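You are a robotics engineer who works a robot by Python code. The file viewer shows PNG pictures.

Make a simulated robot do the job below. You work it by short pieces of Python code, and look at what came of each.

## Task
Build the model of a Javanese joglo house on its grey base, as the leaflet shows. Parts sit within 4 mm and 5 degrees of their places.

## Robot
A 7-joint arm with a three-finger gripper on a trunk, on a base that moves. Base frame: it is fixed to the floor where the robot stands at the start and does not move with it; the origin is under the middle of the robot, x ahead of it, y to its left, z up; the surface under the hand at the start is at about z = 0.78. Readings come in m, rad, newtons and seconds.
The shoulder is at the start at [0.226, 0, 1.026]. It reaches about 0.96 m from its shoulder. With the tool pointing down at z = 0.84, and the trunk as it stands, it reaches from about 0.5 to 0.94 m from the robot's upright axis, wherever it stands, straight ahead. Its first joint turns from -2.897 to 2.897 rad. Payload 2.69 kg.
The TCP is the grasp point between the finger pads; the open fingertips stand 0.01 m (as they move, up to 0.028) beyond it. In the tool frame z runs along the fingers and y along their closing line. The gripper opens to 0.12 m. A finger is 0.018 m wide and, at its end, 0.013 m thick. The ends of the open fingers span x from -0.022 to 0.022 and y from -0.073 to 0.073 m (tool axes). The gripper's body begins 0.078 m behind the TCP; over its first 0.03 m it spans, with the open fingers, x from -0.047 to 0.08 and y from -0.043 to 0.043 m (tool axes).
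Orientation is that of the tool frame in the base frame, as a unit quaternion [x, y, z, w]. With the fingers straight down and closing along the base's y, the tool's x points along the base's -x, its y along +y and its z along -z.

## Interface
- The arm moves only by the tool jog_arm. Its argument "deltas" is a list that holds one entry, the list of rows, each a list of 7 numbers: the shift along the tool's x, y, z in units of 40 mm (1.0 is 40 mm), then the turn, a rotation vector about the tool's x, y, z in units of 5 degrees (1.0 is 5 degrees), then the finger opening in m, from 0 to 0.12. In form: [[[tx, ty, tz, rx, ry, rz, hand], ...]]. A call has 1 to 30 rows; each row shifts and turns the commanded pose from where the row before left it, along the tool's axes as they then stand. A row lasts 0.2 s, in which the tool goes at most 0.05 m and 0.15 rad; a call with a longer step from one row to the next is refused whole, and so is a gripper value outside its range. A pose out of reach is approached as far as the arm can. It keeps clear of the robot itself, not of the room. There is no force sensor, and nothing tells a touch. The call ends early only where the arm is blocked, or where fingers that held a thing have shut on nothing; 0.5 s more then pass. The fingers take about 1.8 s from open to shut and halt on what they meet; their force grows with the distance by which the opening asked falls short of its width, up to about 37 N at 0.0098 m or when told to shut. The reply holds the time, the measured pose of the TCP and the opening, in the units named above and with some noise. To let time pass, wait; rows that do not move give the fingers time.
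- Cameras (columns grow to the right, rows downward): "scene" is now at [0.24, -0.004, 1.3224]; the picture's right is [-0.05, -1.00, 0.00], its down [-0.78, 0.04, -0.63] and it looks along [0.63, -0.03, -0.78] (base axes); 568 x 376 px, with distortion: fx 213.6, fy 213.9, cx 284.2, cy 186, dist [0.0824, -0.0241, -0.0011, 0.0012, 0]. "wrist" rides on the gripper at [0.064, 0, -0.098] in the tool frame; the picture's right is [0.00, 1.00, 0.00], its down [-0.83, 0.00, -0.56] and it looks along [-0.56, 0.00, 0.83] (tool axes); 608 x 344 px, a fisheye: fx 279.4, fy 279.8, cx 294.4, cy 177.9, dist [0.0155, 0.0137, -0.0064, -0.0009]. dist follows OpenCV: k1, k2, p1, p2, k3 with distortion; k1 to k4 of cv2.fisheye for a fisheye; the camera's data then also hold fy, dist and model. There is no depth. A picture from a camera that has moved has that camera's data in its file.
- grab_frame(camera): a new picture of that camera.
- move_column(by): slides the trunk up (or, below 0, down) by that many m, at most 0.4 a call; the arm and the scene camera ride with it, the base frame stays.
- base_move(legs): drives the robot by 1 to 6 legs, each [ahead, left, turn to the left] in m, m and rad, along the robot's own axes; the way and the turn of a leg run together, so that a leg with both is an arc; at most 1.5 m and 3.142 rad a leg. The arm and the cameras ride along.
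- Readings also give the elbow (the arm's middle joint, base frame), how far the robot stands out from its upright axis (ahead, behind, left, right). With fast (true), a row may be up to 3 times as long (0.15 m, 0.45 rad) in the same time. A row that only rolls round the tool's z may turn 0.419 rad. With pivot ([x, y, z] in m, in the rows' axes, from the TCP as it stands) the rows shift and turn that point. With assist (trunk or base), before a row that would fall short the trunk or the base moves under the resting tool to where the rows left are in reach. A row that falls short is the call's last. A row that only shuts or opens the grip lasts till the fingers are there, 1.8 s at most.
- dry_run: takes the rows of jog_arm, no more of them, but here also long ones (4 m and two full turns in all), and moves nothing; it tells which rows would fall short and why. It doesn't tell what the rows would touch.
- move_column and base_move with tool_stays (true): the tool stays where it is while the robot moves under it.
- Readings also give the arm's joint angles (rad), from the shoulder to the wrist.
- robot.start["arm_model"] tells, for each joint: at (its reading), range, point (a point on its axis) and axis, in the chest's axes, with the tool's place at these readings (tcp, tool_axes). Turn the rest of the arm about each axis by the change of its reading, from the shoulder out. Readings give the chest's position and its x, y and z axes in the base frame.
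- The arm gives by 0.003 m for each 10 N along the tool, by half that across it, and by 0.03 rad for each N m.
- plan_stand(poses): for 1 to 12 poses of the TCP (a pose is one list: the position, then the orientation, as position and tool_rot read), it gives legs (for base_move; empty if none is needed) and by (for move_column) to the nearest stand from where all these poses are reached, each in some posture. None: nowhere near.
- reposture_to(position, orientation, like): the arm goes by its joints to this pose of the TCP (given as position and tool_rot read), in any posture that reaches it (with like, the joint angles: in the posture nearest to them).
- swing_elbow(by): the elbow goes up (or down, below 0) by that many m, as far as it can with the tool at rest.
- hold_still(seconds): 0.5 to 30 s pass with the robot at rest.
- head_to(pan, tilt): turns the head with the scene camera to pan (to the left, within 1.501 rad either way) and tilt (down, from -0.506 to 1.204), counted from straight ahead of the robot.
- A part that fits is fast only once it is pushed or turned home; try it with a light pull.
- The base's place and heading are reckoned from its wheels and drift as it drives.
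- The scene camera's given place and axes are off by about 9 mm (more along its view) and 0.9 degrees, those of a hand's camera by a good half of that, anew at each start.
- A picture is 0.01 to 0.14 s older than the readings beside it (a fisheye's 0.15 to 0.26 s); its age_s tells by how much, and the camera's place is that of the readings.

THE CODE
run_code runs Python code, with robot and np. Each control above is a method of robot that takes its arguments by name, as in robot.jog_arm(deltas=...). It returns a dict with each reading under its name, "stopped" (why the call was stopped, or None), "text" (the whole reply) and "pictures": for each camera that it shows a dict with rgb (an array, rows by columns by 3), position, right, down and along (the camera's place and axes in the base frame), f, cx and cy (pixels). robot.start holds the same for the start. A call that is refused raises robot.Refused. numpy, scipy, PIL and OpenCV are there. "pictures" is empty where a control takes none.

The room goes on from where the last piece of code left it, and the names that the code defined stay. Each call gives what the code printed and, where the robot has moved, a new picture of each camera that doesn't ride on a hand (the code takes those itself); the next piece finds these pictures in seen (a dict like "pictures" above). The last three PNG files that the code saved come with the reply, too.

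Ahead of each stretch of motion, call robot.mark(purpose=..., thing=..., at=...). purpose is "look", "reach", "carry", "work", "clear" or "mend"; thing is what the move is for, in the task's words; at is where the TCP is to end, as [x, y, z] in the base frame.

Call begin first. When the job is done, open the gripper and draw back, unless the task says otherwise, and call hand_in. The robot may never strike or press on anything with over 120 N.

Request:
begin()

```text
The code runs in /workdir/runs/start0.
time: 0.0
position: [0.5851, -0.238, 1.0932]
tool_rot: [0.0, 1.0, 0.0, 0.0]
gripper_width: 0.12
joint angles: [-0.365, 1.951, 1.08, 1.71, 1.089, 1.962, 1.602]
elbow: [0.5442, 0.0877, 1.1741]
trunk travel left (down, up): [-0.603, 0.01]
robot x, y, heading: [-0.0, 0.0012, -0.001]
stands out: [0.64, 0.306, 0.306, 0.319]
chest position: [0.1261, 0.0002, 1.0271]
chest axes: [[1.0, 0.0, 0.0], [0.0, 1.0, 0.0], [0.0, 0.0, 1.0]]
head pan, tilt: [-0.047, 0.89]
at 0 s; pictures: scene
```

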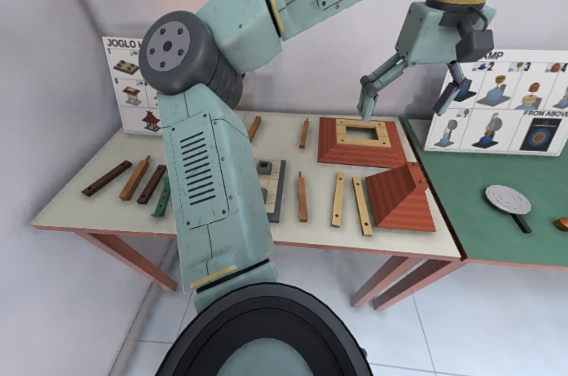

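```python
from PIL import Image
import cv2
print(robot.start.keys())
print(robot.start['arm_model'])
def save(p,name,s=2,crop=None):
    im=Image.fromarray(p['rgb'] if isinstance(p,dict) else p)
    if crop: im=im.crop(crop)
    im=im.resize((int(im.width*s),int(im.height*s)),Image.LANCZOS); im.save(name)
r=robot.grab_frame(camera='scene'); print(r['text'])
sc0=r['pictures']['scene']; print({k:v for k,v in sc0.items() if k!='rgb'})
r=robot.grab_frame(camera='wrist')
w0=r['pictures']['wrist']; print({k:v for k,v in w0.items() if k!='rgb'})
save(sc0,'a.png',3); save(w0,'b.png',2.5)
```

```text
dict_keys(['stopped', 'text', 'time', 'position', 'tool_rot', 'gripper_width', 'joint angles', 'elbow', 'trunk travel left (down, up)', 'robot x, y, heading', 'stands out', 'chest position', 'chest axes', 'head pan, tilt', 'pictures', 'arm_model'])
{'at': [-0.36425, 1.95163, 1.08106, 1.71025, 1.08856, 1.9614, 1.60204], 'range': [[-2.86234, 2.86234], [-1.15192, 2.16421], [-2.56563, 2.56563], [0.03491, 2.56563], [-2.86234, 2.86234], [-2.00713, 2.00713], [-3.00197, 3.00197]], 'point': [[0.1, 0.0, 0.1], [0.1, 0.0, 0.0], [0.1937, 0.0357, 0.0401], [0.4176, 0.0878, 0.1492], [0.452, -0.0115, 0.2082], [0.4591, -0.2377, 0.3014], [0.4591, -0.2377, 0.2314]], 'axis': [[0.0, 0.0, -1.0], [0.3562, -0.9344, 0.0], [0.8674, 0.3307, 0.3718], [0.4741, -0.3227, -0.8192], [0.0289, -0.9242, 0.3808], [0.9995, 0.0313, 0.0001], [0.0001, 0.0, -1.0]], 'slides': [False, False, False, False, False, False, False], 'tcp': [0.4591, -0.2377, 0.0661], 'tool_axes': [[-1.0, 0.0, -0.0001], [0.0, 1.0, 0.0], [0.0001, 0.0, -1.0]]}
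taken
{'position': array([ 0.24  , -0.004 ,  1.3224]), 'right': array([-0.0477, -0.9989,  0.    ]), 'down': array([-0.7761,  0.037 , -0.6296]), 'along': array([ 0.6288, -0.03  , -0.7769]), 'f': 213.6, 'cx': 284.2, 'cy': 186.0, 'fy': 213.9, 'dist': array([ 0.0824, -0.0241, -0.0011,  0.0012,  0.    ]), 'model': 'radial', 'age_s': 0.044}
{'position': array([ 0.519 , -0.2392,  1.1888]), 'right': array([-4.3e-03,  1.0e+00, -2.0e-04]), 'down': array([0.8307, 0.0036, 0.5568]), 'along': array([ 0.5568,  0.0023, -0.8306]), 'f': 279.4, 'cx': 294.4, 'cy': 177.9, 'fy': 279.8, 'dist': array([ 0.0155,  0.0137, -0.0064, -0.0009]), 'model': 'fisheye', 'age_s': 0.193}
at 0 s; pictures: a.png, b.png
```

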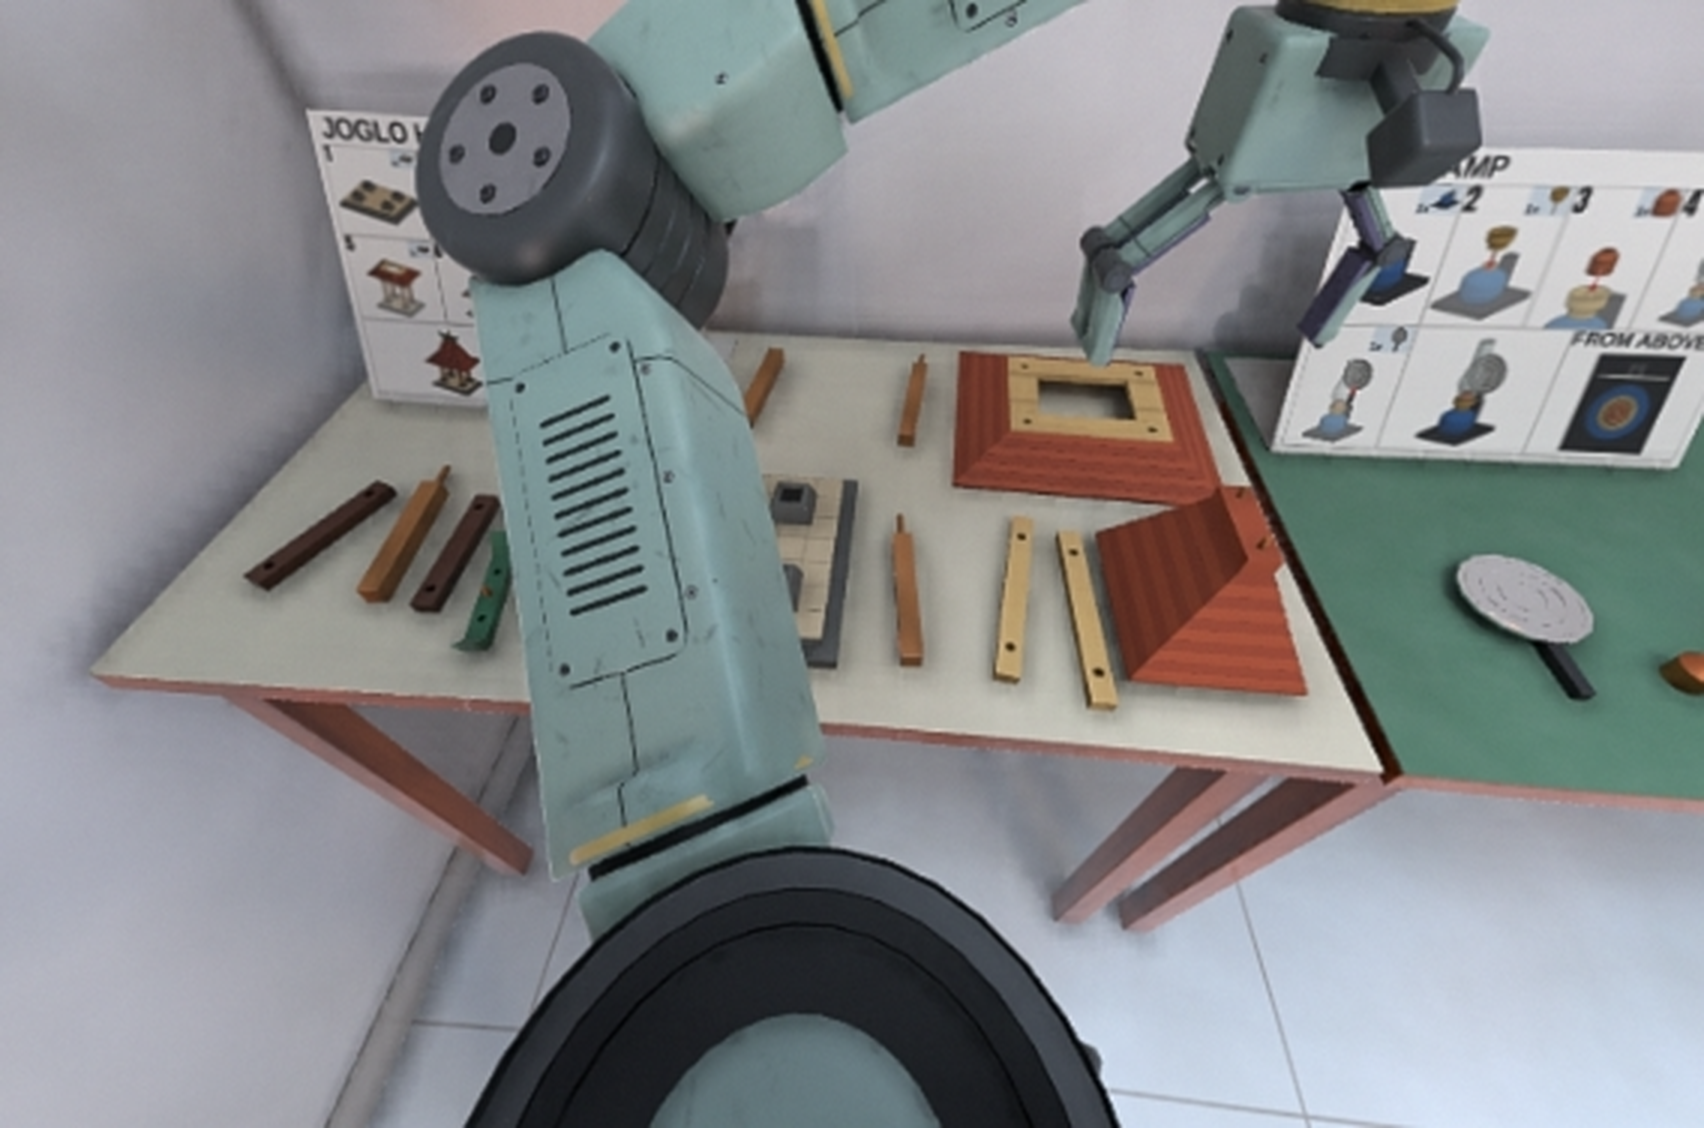

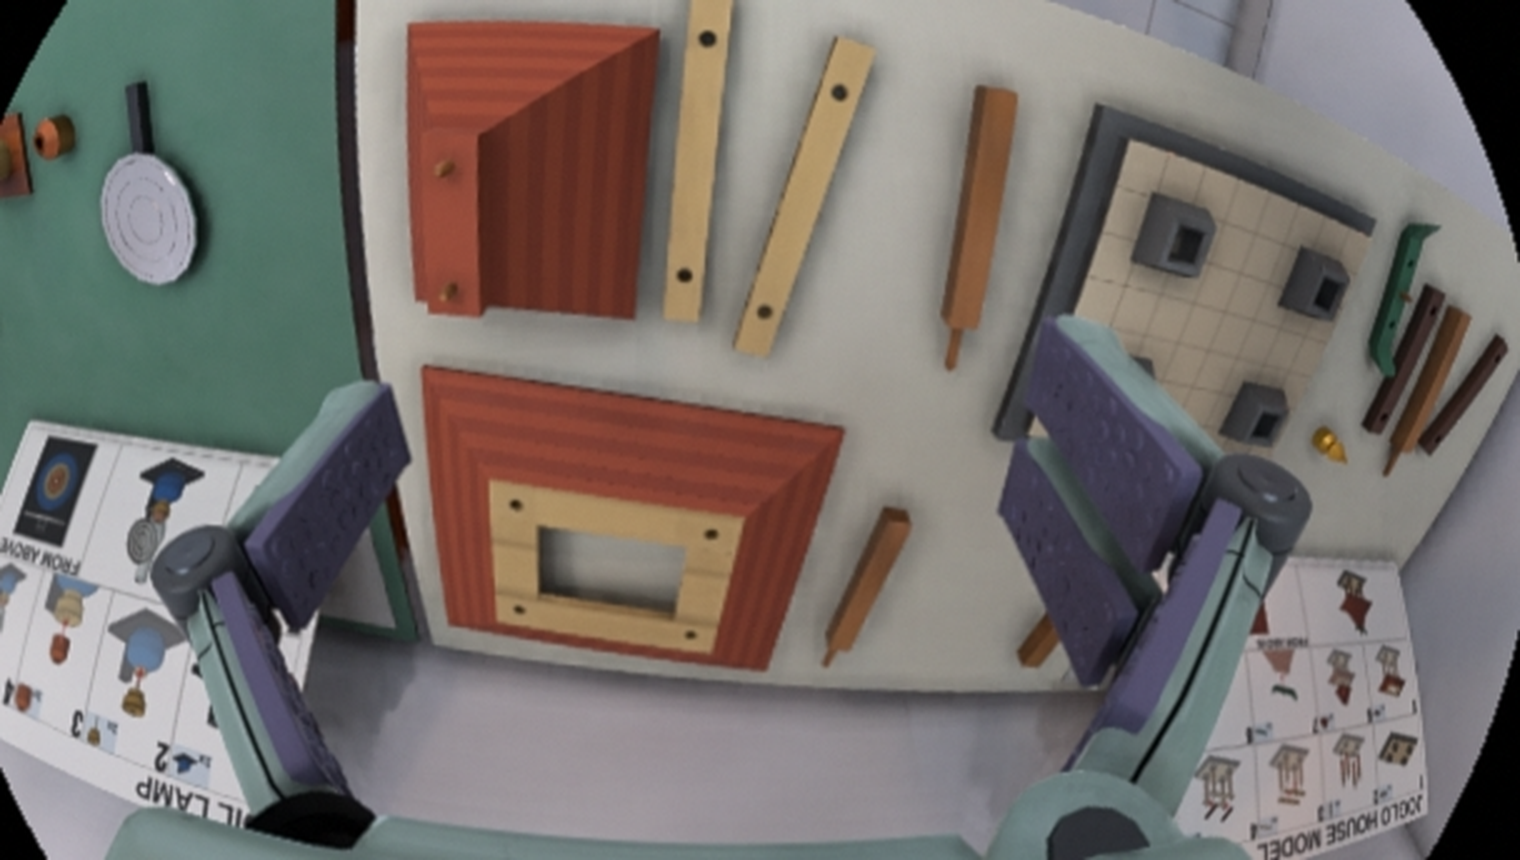

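```python
from scipy.spatial.transform import Rotation as Rot
def camR(p): return np.array([p['right'],p['down'],p['along']]).T
def orth(M):
    u,s,vt=np.linalg.svd(M); return u@vt
def proj(p,P):
    P=np.asarray(P,float); sh=P.shape[:-1]
    q=(P.reshape(-1,3)-p['position'])@orth(camR(p))
    d=p['dist']
    if p['model']=='fisheye':
        r=np.hypot(q[:,0],q[:,1])+1e-12; th=np.arctan2(r,q[:,2])
        td=th*(1+d[0]*th**2+d[1]*th**4+d[2]*th**6+d[3]*th**8)
        td=np.where(th>1.45,10,td)
        x=q[:,0]/r*td; y=q[:,1]/r*td
    else:
        z=np.maximum(q[:,2],1e-3);a=q[:,0]/z;b=q[:,1]/z;r2=a*a+b*b
        k=1+d[0]*r2+d[1]*r2**2+d[4]*r2**3
        k=np.where(r2>3.5,10,k)
        x=a*k+2*d[2]*a*b+d[3]*(r2+2*a*a); y=b*k+d[2]*(r2+2*b*b)+2*d[3]*a*b
    return np.stack([x*p['f']+p['cx'],y*p['fy']+p['cy']],-1).reshape(sh+(2,))
def ray(p,uv):
    uv=np.asarray(uv,float); sh=uv.shape[:-1]
    K=np.array([[p['f'],0,p['cx']],[0,p['fy'],p['cy']],[0,0,1]])
    u=uv.reshape(-1,2);d=p['dist']
    if p['model']=='fisheye':
        x=(u[:,0]-p['cx'])/p['f'];y=(u[:,1]-p['cy'])/p['fy'];td=np.hypot(x,y)+1e-12;th=td.copy()
        for i in range(20): th=td/(1+d[0]*th**2+d[1]*th**4+d[2]*th**6+d[3]*th**8)
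        v=np.stack([x/td*np.sin(th),y/td*np.sin(th),np.cos(th)],-1)
    else:
        n=cv2.undistortPointsIter(u.reshape(-1,1,2),K,np.array(d),None,None,(3,100,1e-9)).reshape(-1,2)
        v=np.c_[n,np.ones(len(n))]; v/=np.linalg.norm(v,axis=1)[:,None]
    return (v@orth(camR(p)).T).reshape(sh+(3,))
def onz(p,uv,z):
    v=ray(p,uv); t=(z-p['position'][2])/v[...,2]; return p['position']+v*t[...,None]
def grab(cam,n=6):
    ps=[robot.grab_frame(camera=cam)['pictures'][cam] for i in range(n)]
    p=dict(ps[-1]); p['rgb']=np.clip(np.mean([q['rgb'].astype(float) for q in ps],0)+.5,0,255).astype(np.uint8)
    for k in ['position','right','down','along']: p[k]=np.mean([q[k] for q in ps],0)
    return p
def topview(p,z,x0,x1,y0,y1,res=0.0005,grid=0.05):
    xs=np.arange(x1,x0,-res); ys=np.arange(y1,y0,-res)
    X,Y=np.meshgrid(xs,ys,indexing='ij')
    uv=proj(p,np.stack([X,Y,np.full_like(X,z)],-1)).astype(np.float32)
    im=cv2.remap(p['rgb'],uv[...,0],uv[...,1],cv2.INTER_CUBIC)
    if grid:
        o=im.copy()
        for x in np.arange(np.ceil(x0/grid)*grid,x1,grid):
            i=int(round((x1-x)/res)); cv2.line(o,(0,i),(im.shape[1],i),(0,255,255),1); cv2.putText(im,'%.3f'%x,(2,i-2),0,0.4,(0,0,255),1);cv2.putText(o,'%.3f'%x,(2,i-2),0,0.4,(0,0,255),1)
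        for y in np.arange(np.ceil(y0/grid)*grid,y1,grid):
            j=int(round((y1-y)/res)); cv2.line(o,(j,0),(j,im.shape[0]),(0,255,255),1); cv2.putText(im,'%.3f'%y,(j+2,12),0,0.4,(0,0,255),1);cv2.putText(o,'%.3f'%y,(j+2,12),0,0.4,(0,0,255),1)
        im=cv2.addWeighted(im,0.7,o,0.3,0)
    return im
def persp(p,target,fov=30,size=(900,900),up=(0,0,1)):
    a=np.array(target)-p['position'];a/=np.linalg.norm(a);r=np.cross(a,up);r/=np.linalg.norm(r);d=np.cross(a,r)
    f=size[0]/2/np.tan(np.radians(fov/2))
    U,V=np.meshgrid(np.arange(size[0])-size[0]/2,np.arange(size[1])-size[1]/2)
    P=p['position']+a+U[...,None]/f*r+V[...,None]/f*d
    uv=proj(p,P).astype(np.float32)
    return cv2.remap(p['rgb'],uv[...,0],uv[...,1],cv2.INTER_CUBIC)
w0=grab('wrist',10); sc0=grab('scene',10)
print(w0['position'],w0['along'])
save(persp(w0,w0['position']+ray(w0,[525,280]),28),'a.png',1)
save(topview(w0,0.78,0.4,1.05,-0.45,0.6,0.0007),'b.png',1)
save(topview(sc0,0.78,0.4,1.05,-0.45,0.6,0.0007),'c.png',1)
```

```text
[ 0.519  -0.2392  1.1888] [ 0.5568  0.0023 -0.8306]
at 0 s; pictures: a.png, b.png, c.png
```

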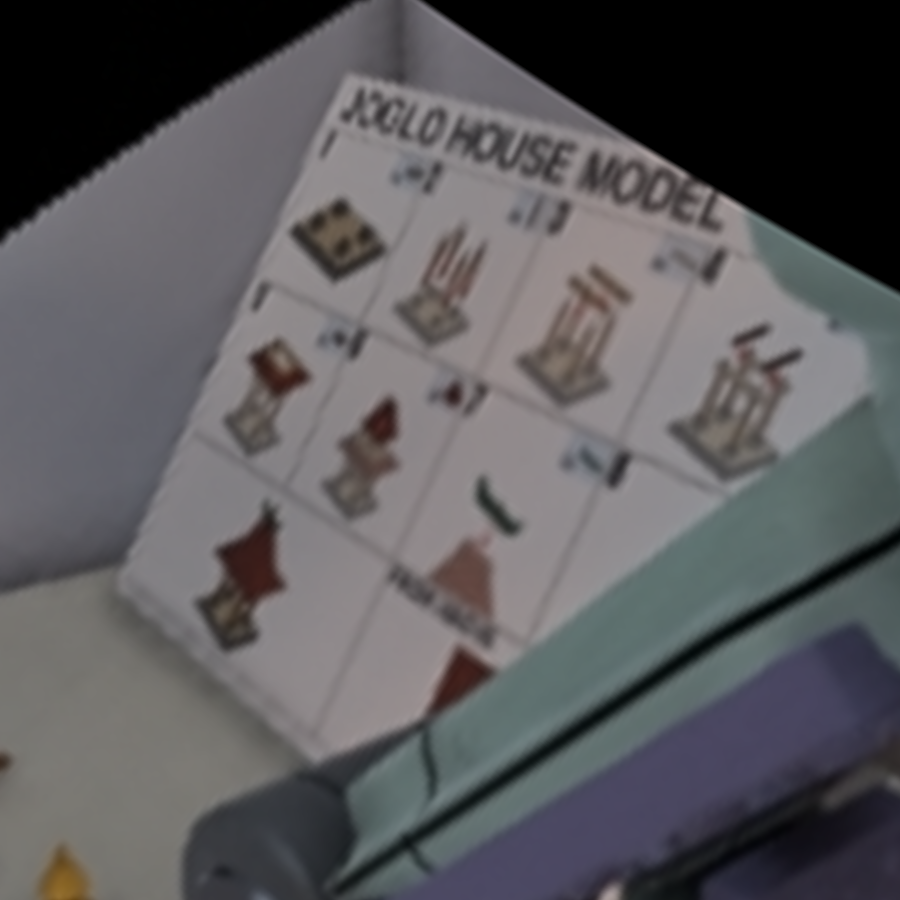

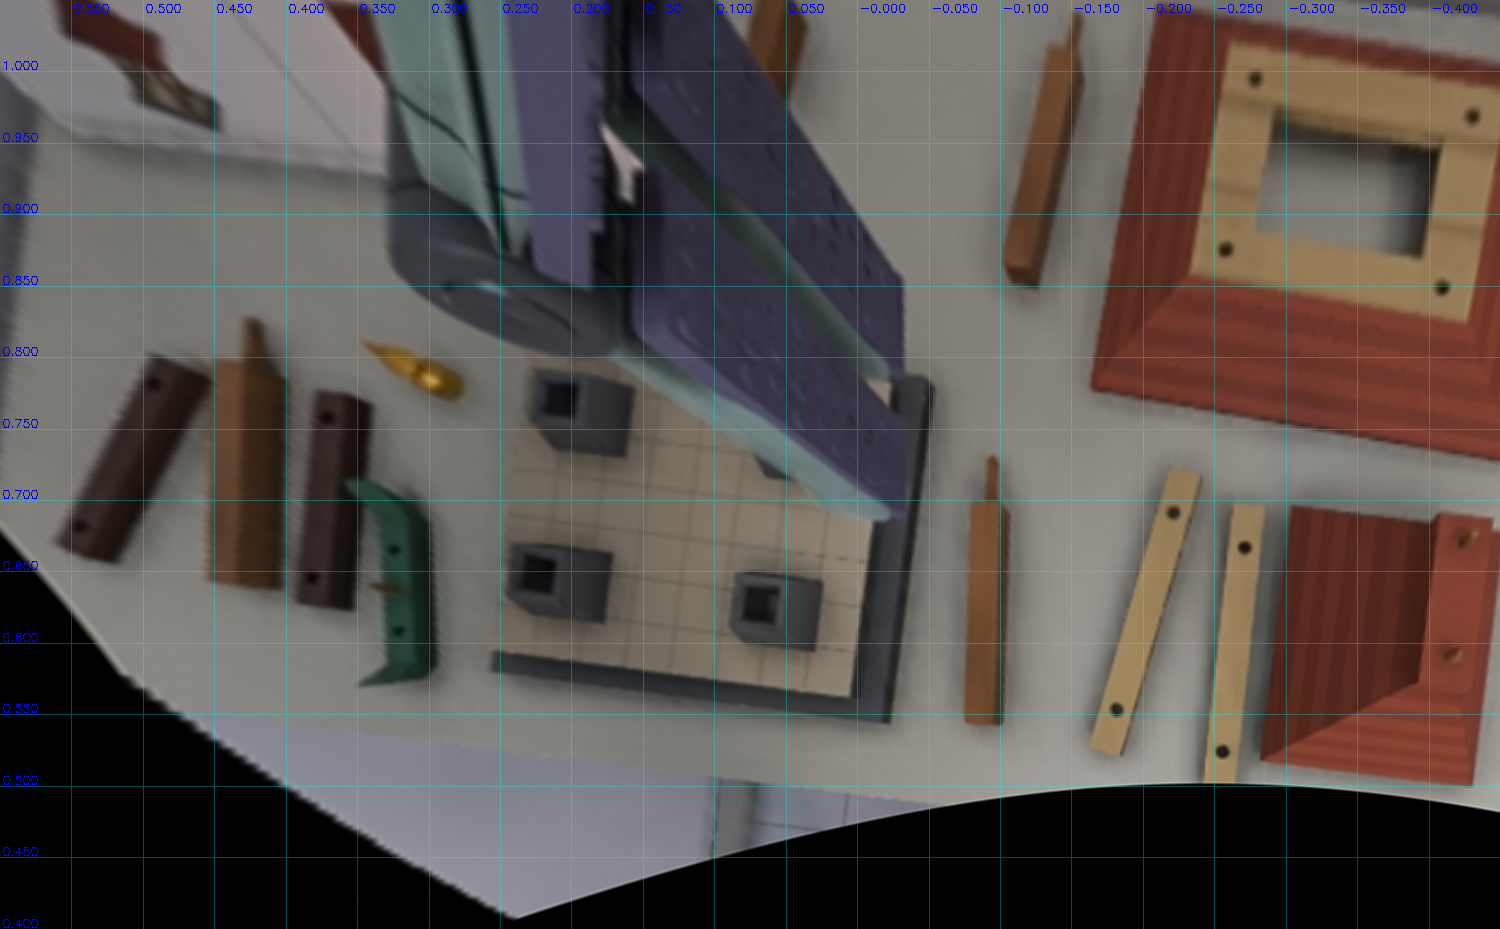

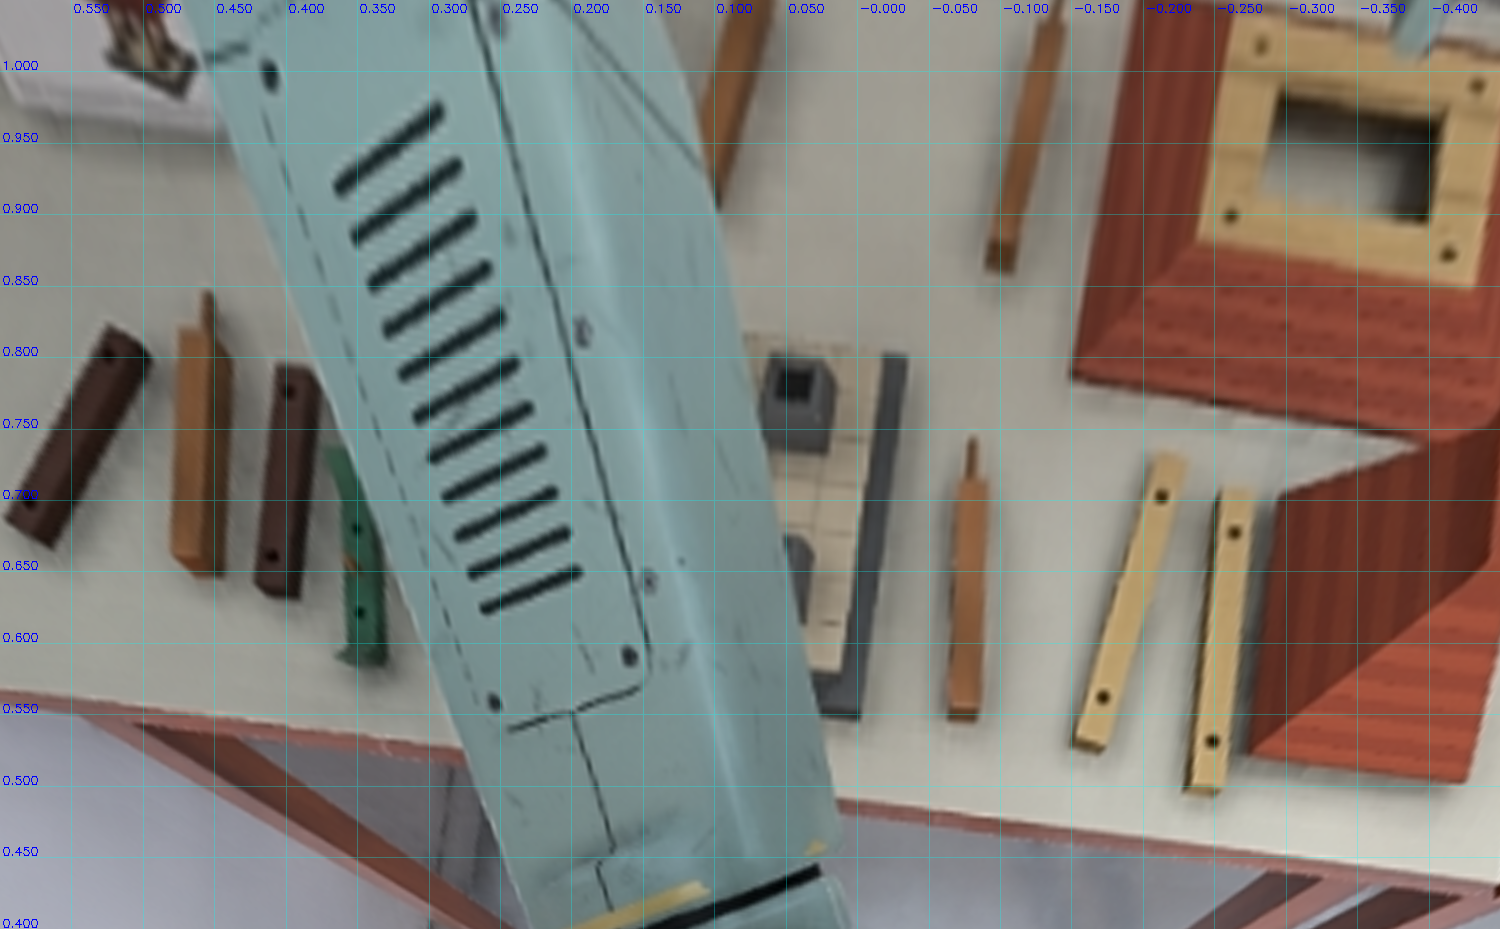

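```python
from scipy.spatial.transform import Slerp, RotationSpline
from scipy.interpolate import PchipInterpolator, CubicSpline
from scipy.optimize import least_squares
np.set_printoptions(precision=4,suppress=True,linewidth=150)
AM=robot.start['arm_model']
def fk(q,chest=np.array([0.1261,0.0002,1.0271]),allp=False):
    R=np.eye(3);t=np.zeros(3);pts=[]
    for i in range(7):
        a=np.array(AM['axis'][i]);a/=np.linalg.norm(a);p=np.array(AM['point'][i])
        pts.append(R@p+t+chest)
        Ri=Rot.from_rotvec(a*(q[i]-AM['at'][i])).as_matrix()
        t=t+R@(p-Ri@p);R=R@Ri
    P=R@np.array(AM['tcp'])+t+chest; Rt=R@np.array(AM['tool_axes']).T
    return (P,Rt,np.array(pts)) if allp else (P,Rt)
def Rz(d): return Rot.from_euler('z',d,degrees=True).as_matrix()
def Ry(d): return Rot.from_euler('y',d,degrees=True).as_matrix()
def Rx(d): return Rot.from_euler('x',d,degrees=True).as_matrix()
R0=np.diag([-1.,1,-1])
def ori(yaw,tilt=0):
    # yaw 0: camera on the robot's side. tilt>0: fingers swing toward the camera's side (camera goes on top)
    return Rz(yaw)@R0@Ry(tilt)
S={'p':np.array(robot.start['position']),'R':R0.copy(),'last':robot.start}
def rows_from(poses,p=None,R=None):
    p=S['p'] if p is None else p; R=S['R'] if R is None else R
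    rows=[]
    for (pn,Rn,g) in poses:
        rows.append([*(R.T@(pn-p)/0.04),*(Rot.from_matrix(R.T@Rn).as_rotvec()/np.radians(5)),float(g)]);p,R=pn,Rn
    return [[float(x) for x in r] for r in rows]
def dry(wps,p=None,R=None):
    r=robot.dry_run(deltas=[rows_from([(np.array(a,float),b,c) for a,b,c in wps],p,R)]); return r
r=dry([((0.62,-0.05,1.05),ori(25),.12),((0.68,0.12,1.03),ori(50),.12),((0.73,0.3,0.97),ori(120),.1),((0.74,0.41,0.9),ori(178),.06),((0.74,0.41,0.812),ori(178),.06),((0.74,0.41,0.95),ori(178),.06),((0.72,0.17,1.0),ori(84,90),.06),((0.72,0.17,0.9),ori(84,90),.06)])
print(r)
save(persp(w0,[0.86,-0.32,0.81],50),'a.png',1)
save(persp(sc0,[0.72,-0.32,0.83],45),'b.png',1)
save(persp(w0,[0.72,0.36,0.79],30),'c.png',1)
```

```text
{'stopped': None, 'text': 'every row is in reach', 'every row is in reach': '', 'pictures': {}}
at 0 s; pictures: scene, a.png, b.png, c.png
```

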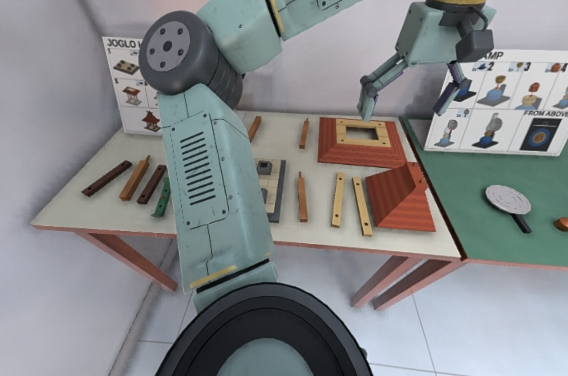

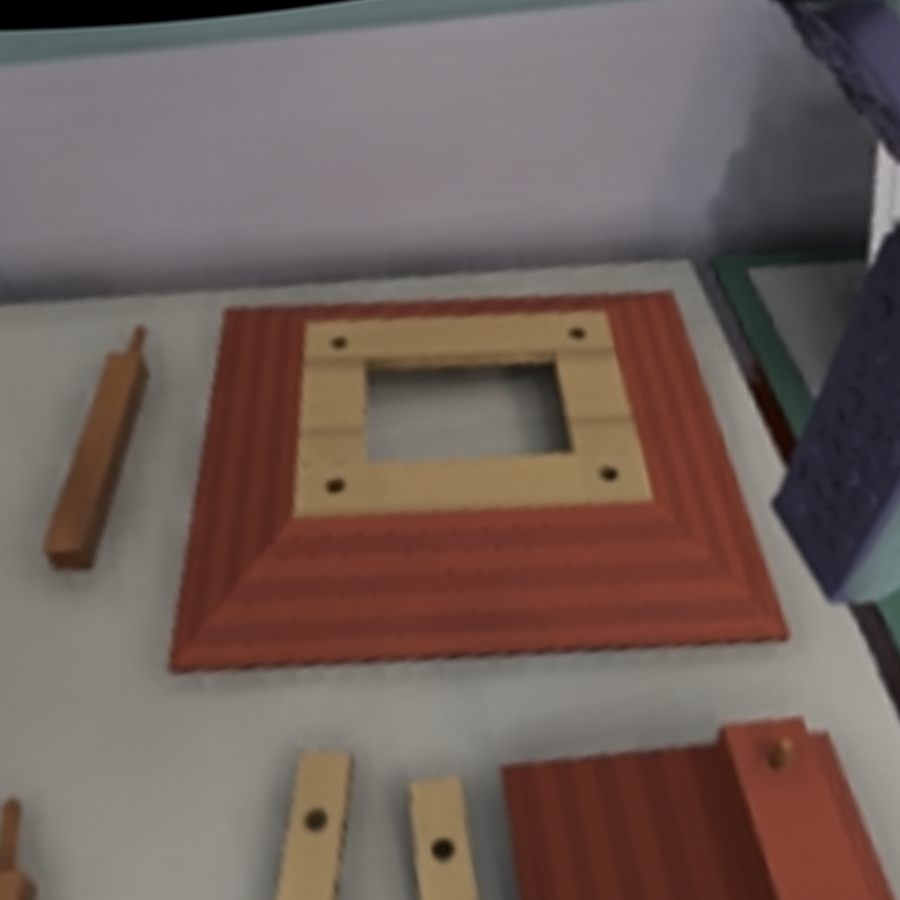

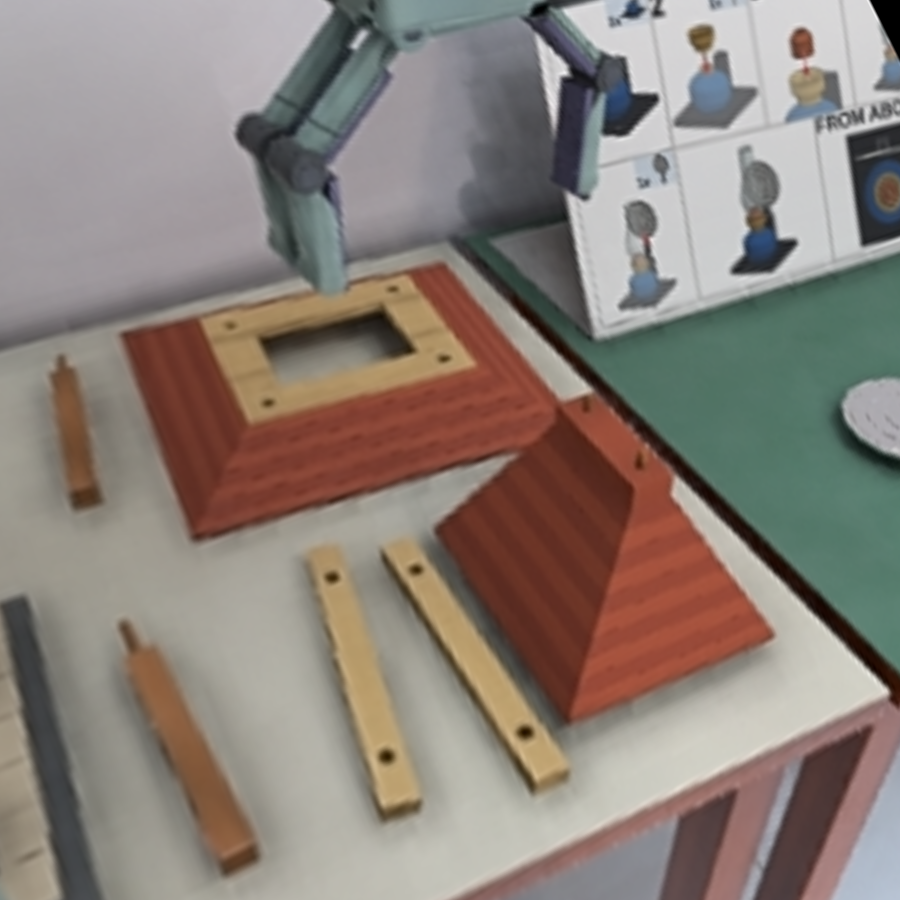

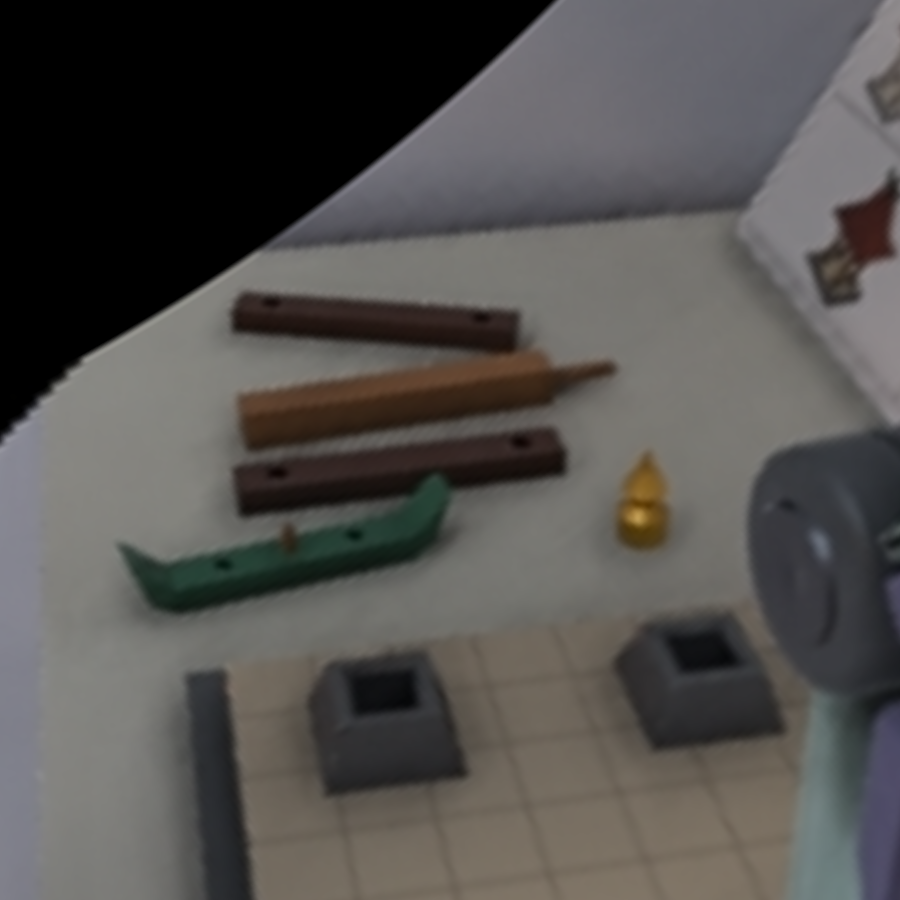

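```python
S['g']=0.12
def plan(wps,v=0.04,w=0.13,ease=True,p0=None,R0_=None,g0=None):
    P=[S['p'] if p0 is None else p0]+[np.array(a[0],float) for a in wps]
    Rs=[S['R'] if R0_ is None else R0_]+[a[1] for a in wps]
    G=[S['g'] if g0 is None else g0]+[a[2] for a in wps]
    s=[0]
    for i in range(1,len(P)):
        rv=Rot.from_matrix(Rs[i-1].T@Rs[i]).magnitude()
        vv=wps[i-1][3] if len(wps[i-1])>3 else v
        s.append(s[-1]+max(np.linalg.norm(P[i]-P[i-1])/vv,rv/w,abs(G[i]-G[i-1])/0.014,0.3))
    s=np.array(s); fp=PchipInterpolator(s,np.array(P)); fr=Slerp(s,Rot.from_matrix(np.array(Rs)))
    n=int(np.ceil(s[-1]))+(1 if ease and s[-1]>2 else 0)
    while True:
        wt=np.ones(n)
        if ease and n>3: wt[0]=wt[-1]=0.5
        t=np.minimum(np.cumsum(wt)/wt.sum()*s[-1],s[-1])
        poses=[(fp(x),fr(x).as_matrix(),np.interp(x,s,G)) for x in t]
        rows=np.array(rows_from(poses,P[0],Rs[0]))
        if np.linalg.norm(rows[:,:3],axis=1).max()*0.04<0.0495 and np.linalg.norm(rows[:,3:6],axis=1).max()*np.radians(5)<0.148: return poses
        n+=1
LOG=[]
def report(r):
    p=np.array(r['position']);R=Rot.from_quat(r['tool_rot']).as_matrix()
    print('t',r['time'],'stopped',r['stopped'],'pos',p,'err mm',(p-S['p'])*1000,'rot err deg',np.degrees(Rot.from_matrix(R@S['R'].T).as_rotvec()).round(2),'grip',r['gripper_width'])
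    print('   q',r['joint angles'],'elbow',r['elbow'],'chest',r['chest position'],'base',r['robot x, y, heading'])
def run(poses,**kw):
    for i in range(0,len(poses),30):
        ch=poses[i:i+30]
        r=robot.jog_arm(deltas=[rows_from(ch)],**kw)
        S['p'],S['R'],S['g']=np.array(ch[-1][0]),ch[-1][1],ch[-1][2]; S['last']=r
        LOG.append((S['p'].copy(),S['R'].copy(),{k:v for k,v in r.items() if k!='pictures'}))
        report(r)
        if r['stopped']: print(r['text']); break
    return r
def go(wps,**kw): return run(plan(wps,**kw))
V={}
def snap(name,n=6,cams=('wrist','scene')):
    for c in cams:
        p=grab(c,n); r=S['last']
        p['tp']=np.array(r['position']);p['tR']=Rot.from_quat(r['tool_rot']).as_matrix();p['cp']=S['p'].copy();p['cR']=S['R'].copy();p['g']=r['gripper_width'];p['q']=r['joint angles']
        V[c[0]+name]=p
    return V[cams[0][0]+name]
snap('0',10)
robot.mark(purpose='reach',thing='left post',at=[0.74,0.41,0.812])
r=go([((0.60,0.0,1.03),ori(15),.12)])
print(r['text'],r['pictures'].keys())
p=snap('1'); save(p,'a.png',2.5); save(V['s1'],'b.png',2.5)
for k in ['w0','w1']:
    p=V[k]; print(p['tR'].T@(p['position']-p['tp']), p['tR'].T@camR(p))
```

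```text
t 2.1 stopped None pos [ 0.5982 -0.0004  1.0283] err mm [-1.8 -0.4 -1.7] rot err deg [-0.01  0.11 -0.05] grip 0.12
   q [-1.101, 1.89, 1.091, 2.023, 1.059, 1.833, 1.812] elbow [0.4054, 0.2855, 1.1514] chest [0.1254, 0.0006, 1.0268] base [-0.0, 0.0012, -0.001]
time: 2.1
position: [0.5982, -0.0004, 1.0283]
tool_rot: [-0.13, 0.991, 0.0, -0.001]
gripper_width: 0.12
joint angles: [-1.101, 1.89, 1.091, 2.023, 1.059, 1.833, 1.812]
elbow: [0.4054, 0.2855, 1.1514]
joints allow a turn about the tool's z of: [1.222, -1.047]
trunk travel left (down, up): [-0.603, 0.01]
robot x, y, heading: [-0.0, 0.0012, -0.001]
stands out: [0.648, 0.306, 0.353, 0.306]
chest position: [0.1254, 0.0006, 1.0268]
chest axes: [[1.0, -0.0001, 0.0], [0.0001, 1.0, 0.0001], [0.0, -0.0001, 1.0]]
head pan, tilt: [-0.047, 0.89] dict_keys([])
[ 0.0661 -0.0012 -0.0956] [[ 0.0043 -0.8307 -0.5568]
 [ 1.      0.0036  0.0023]
 [ 0.0002 -0.5568  0.8306]]
[ 0.0643 -0.0008 -0.0967] [[ 0.0046 -0.8298 -0.5581]
 [ 0.9999  0.0049  0.001 ]
 [ 0.0019 -0.5581  0.8297]]
at 2 s; pictures: scene, a.png, b.png
```

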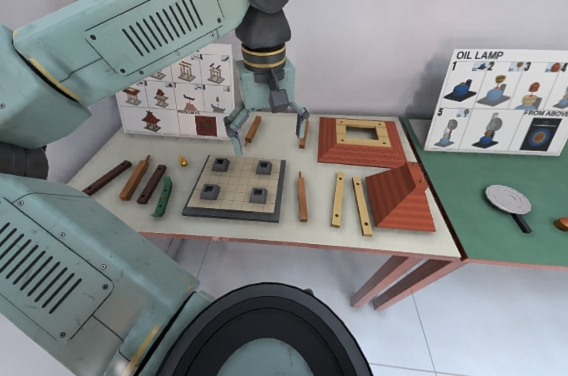

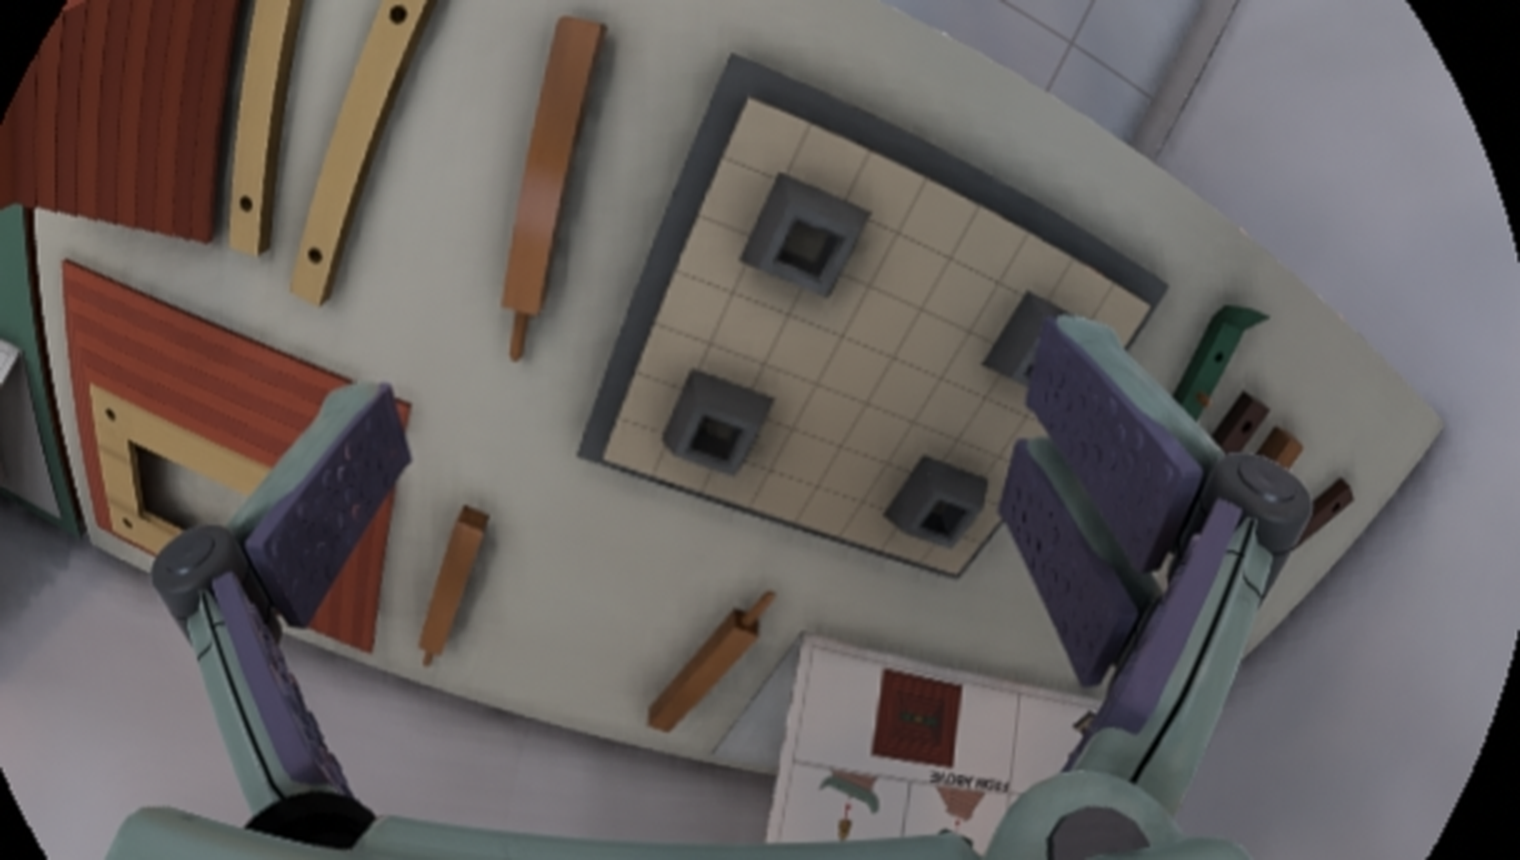

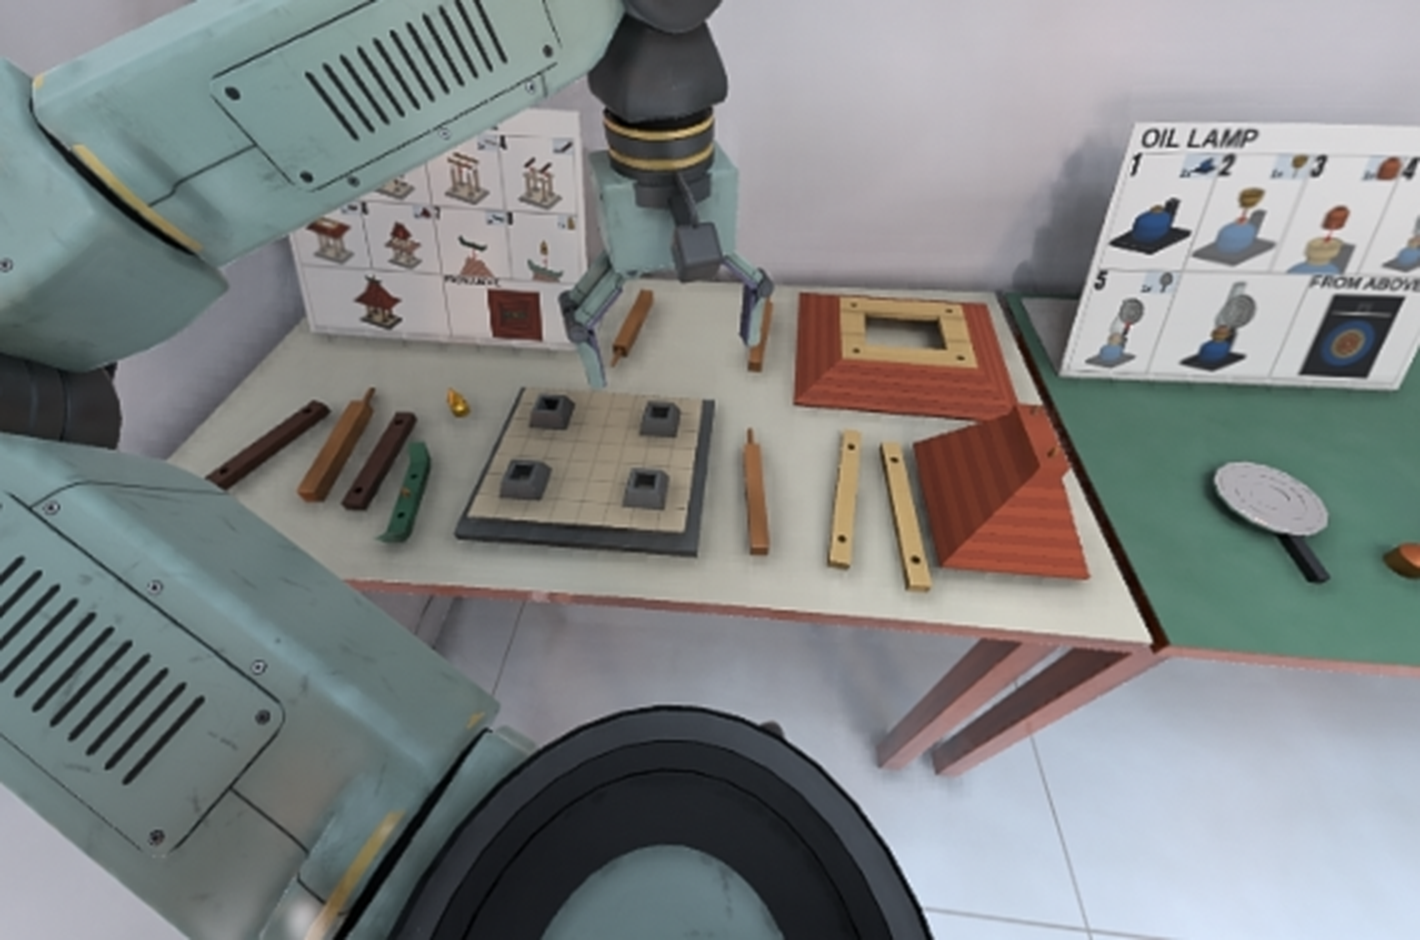

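```python
r=go([((0.70,0.18,1.01),ori(35,-15),.12)])
p=snap('2'); save(p,'a.png',2.5)
save(persp(p,[0.97,0.35,0.88],60,(1400,1100)),'b.png',1)
for k in ['w0','w1','w2']:
    p=V[k]; print(p['tR'].T@(p['position']-p['tp']), p['cR'].T@(p['position']-p['cp']))
```

```text
t 4.1 stopped None pos [0.7003 0.1807 1.0101] err mm [0.3 0.7 0.1] rot err deg [-0.24 -0.14  0.08] grip 0.12
   q [-1.292, 1.829, 1.208, 1.827, 1.466, 1.749, 1.953] elbow [0.3517, 0.322, 1.1312] chest [0.1254, 0.0007, 1.0269] base [-0.0, 0.0012, -0.001]
[ 0.0661 -0.0012 -0.0956] [ 0.0661 -0.0012 -0.0956]
[ 0.0643 -0.0008 -0.0967] [ 0.0659 -0.0007 -0.0951]
[ 0.0663 -0.0005 -0.0986] [ 0.0656  0.0002 -0.0985]
at 4 s; pictures: scene, a.png, b.png
```

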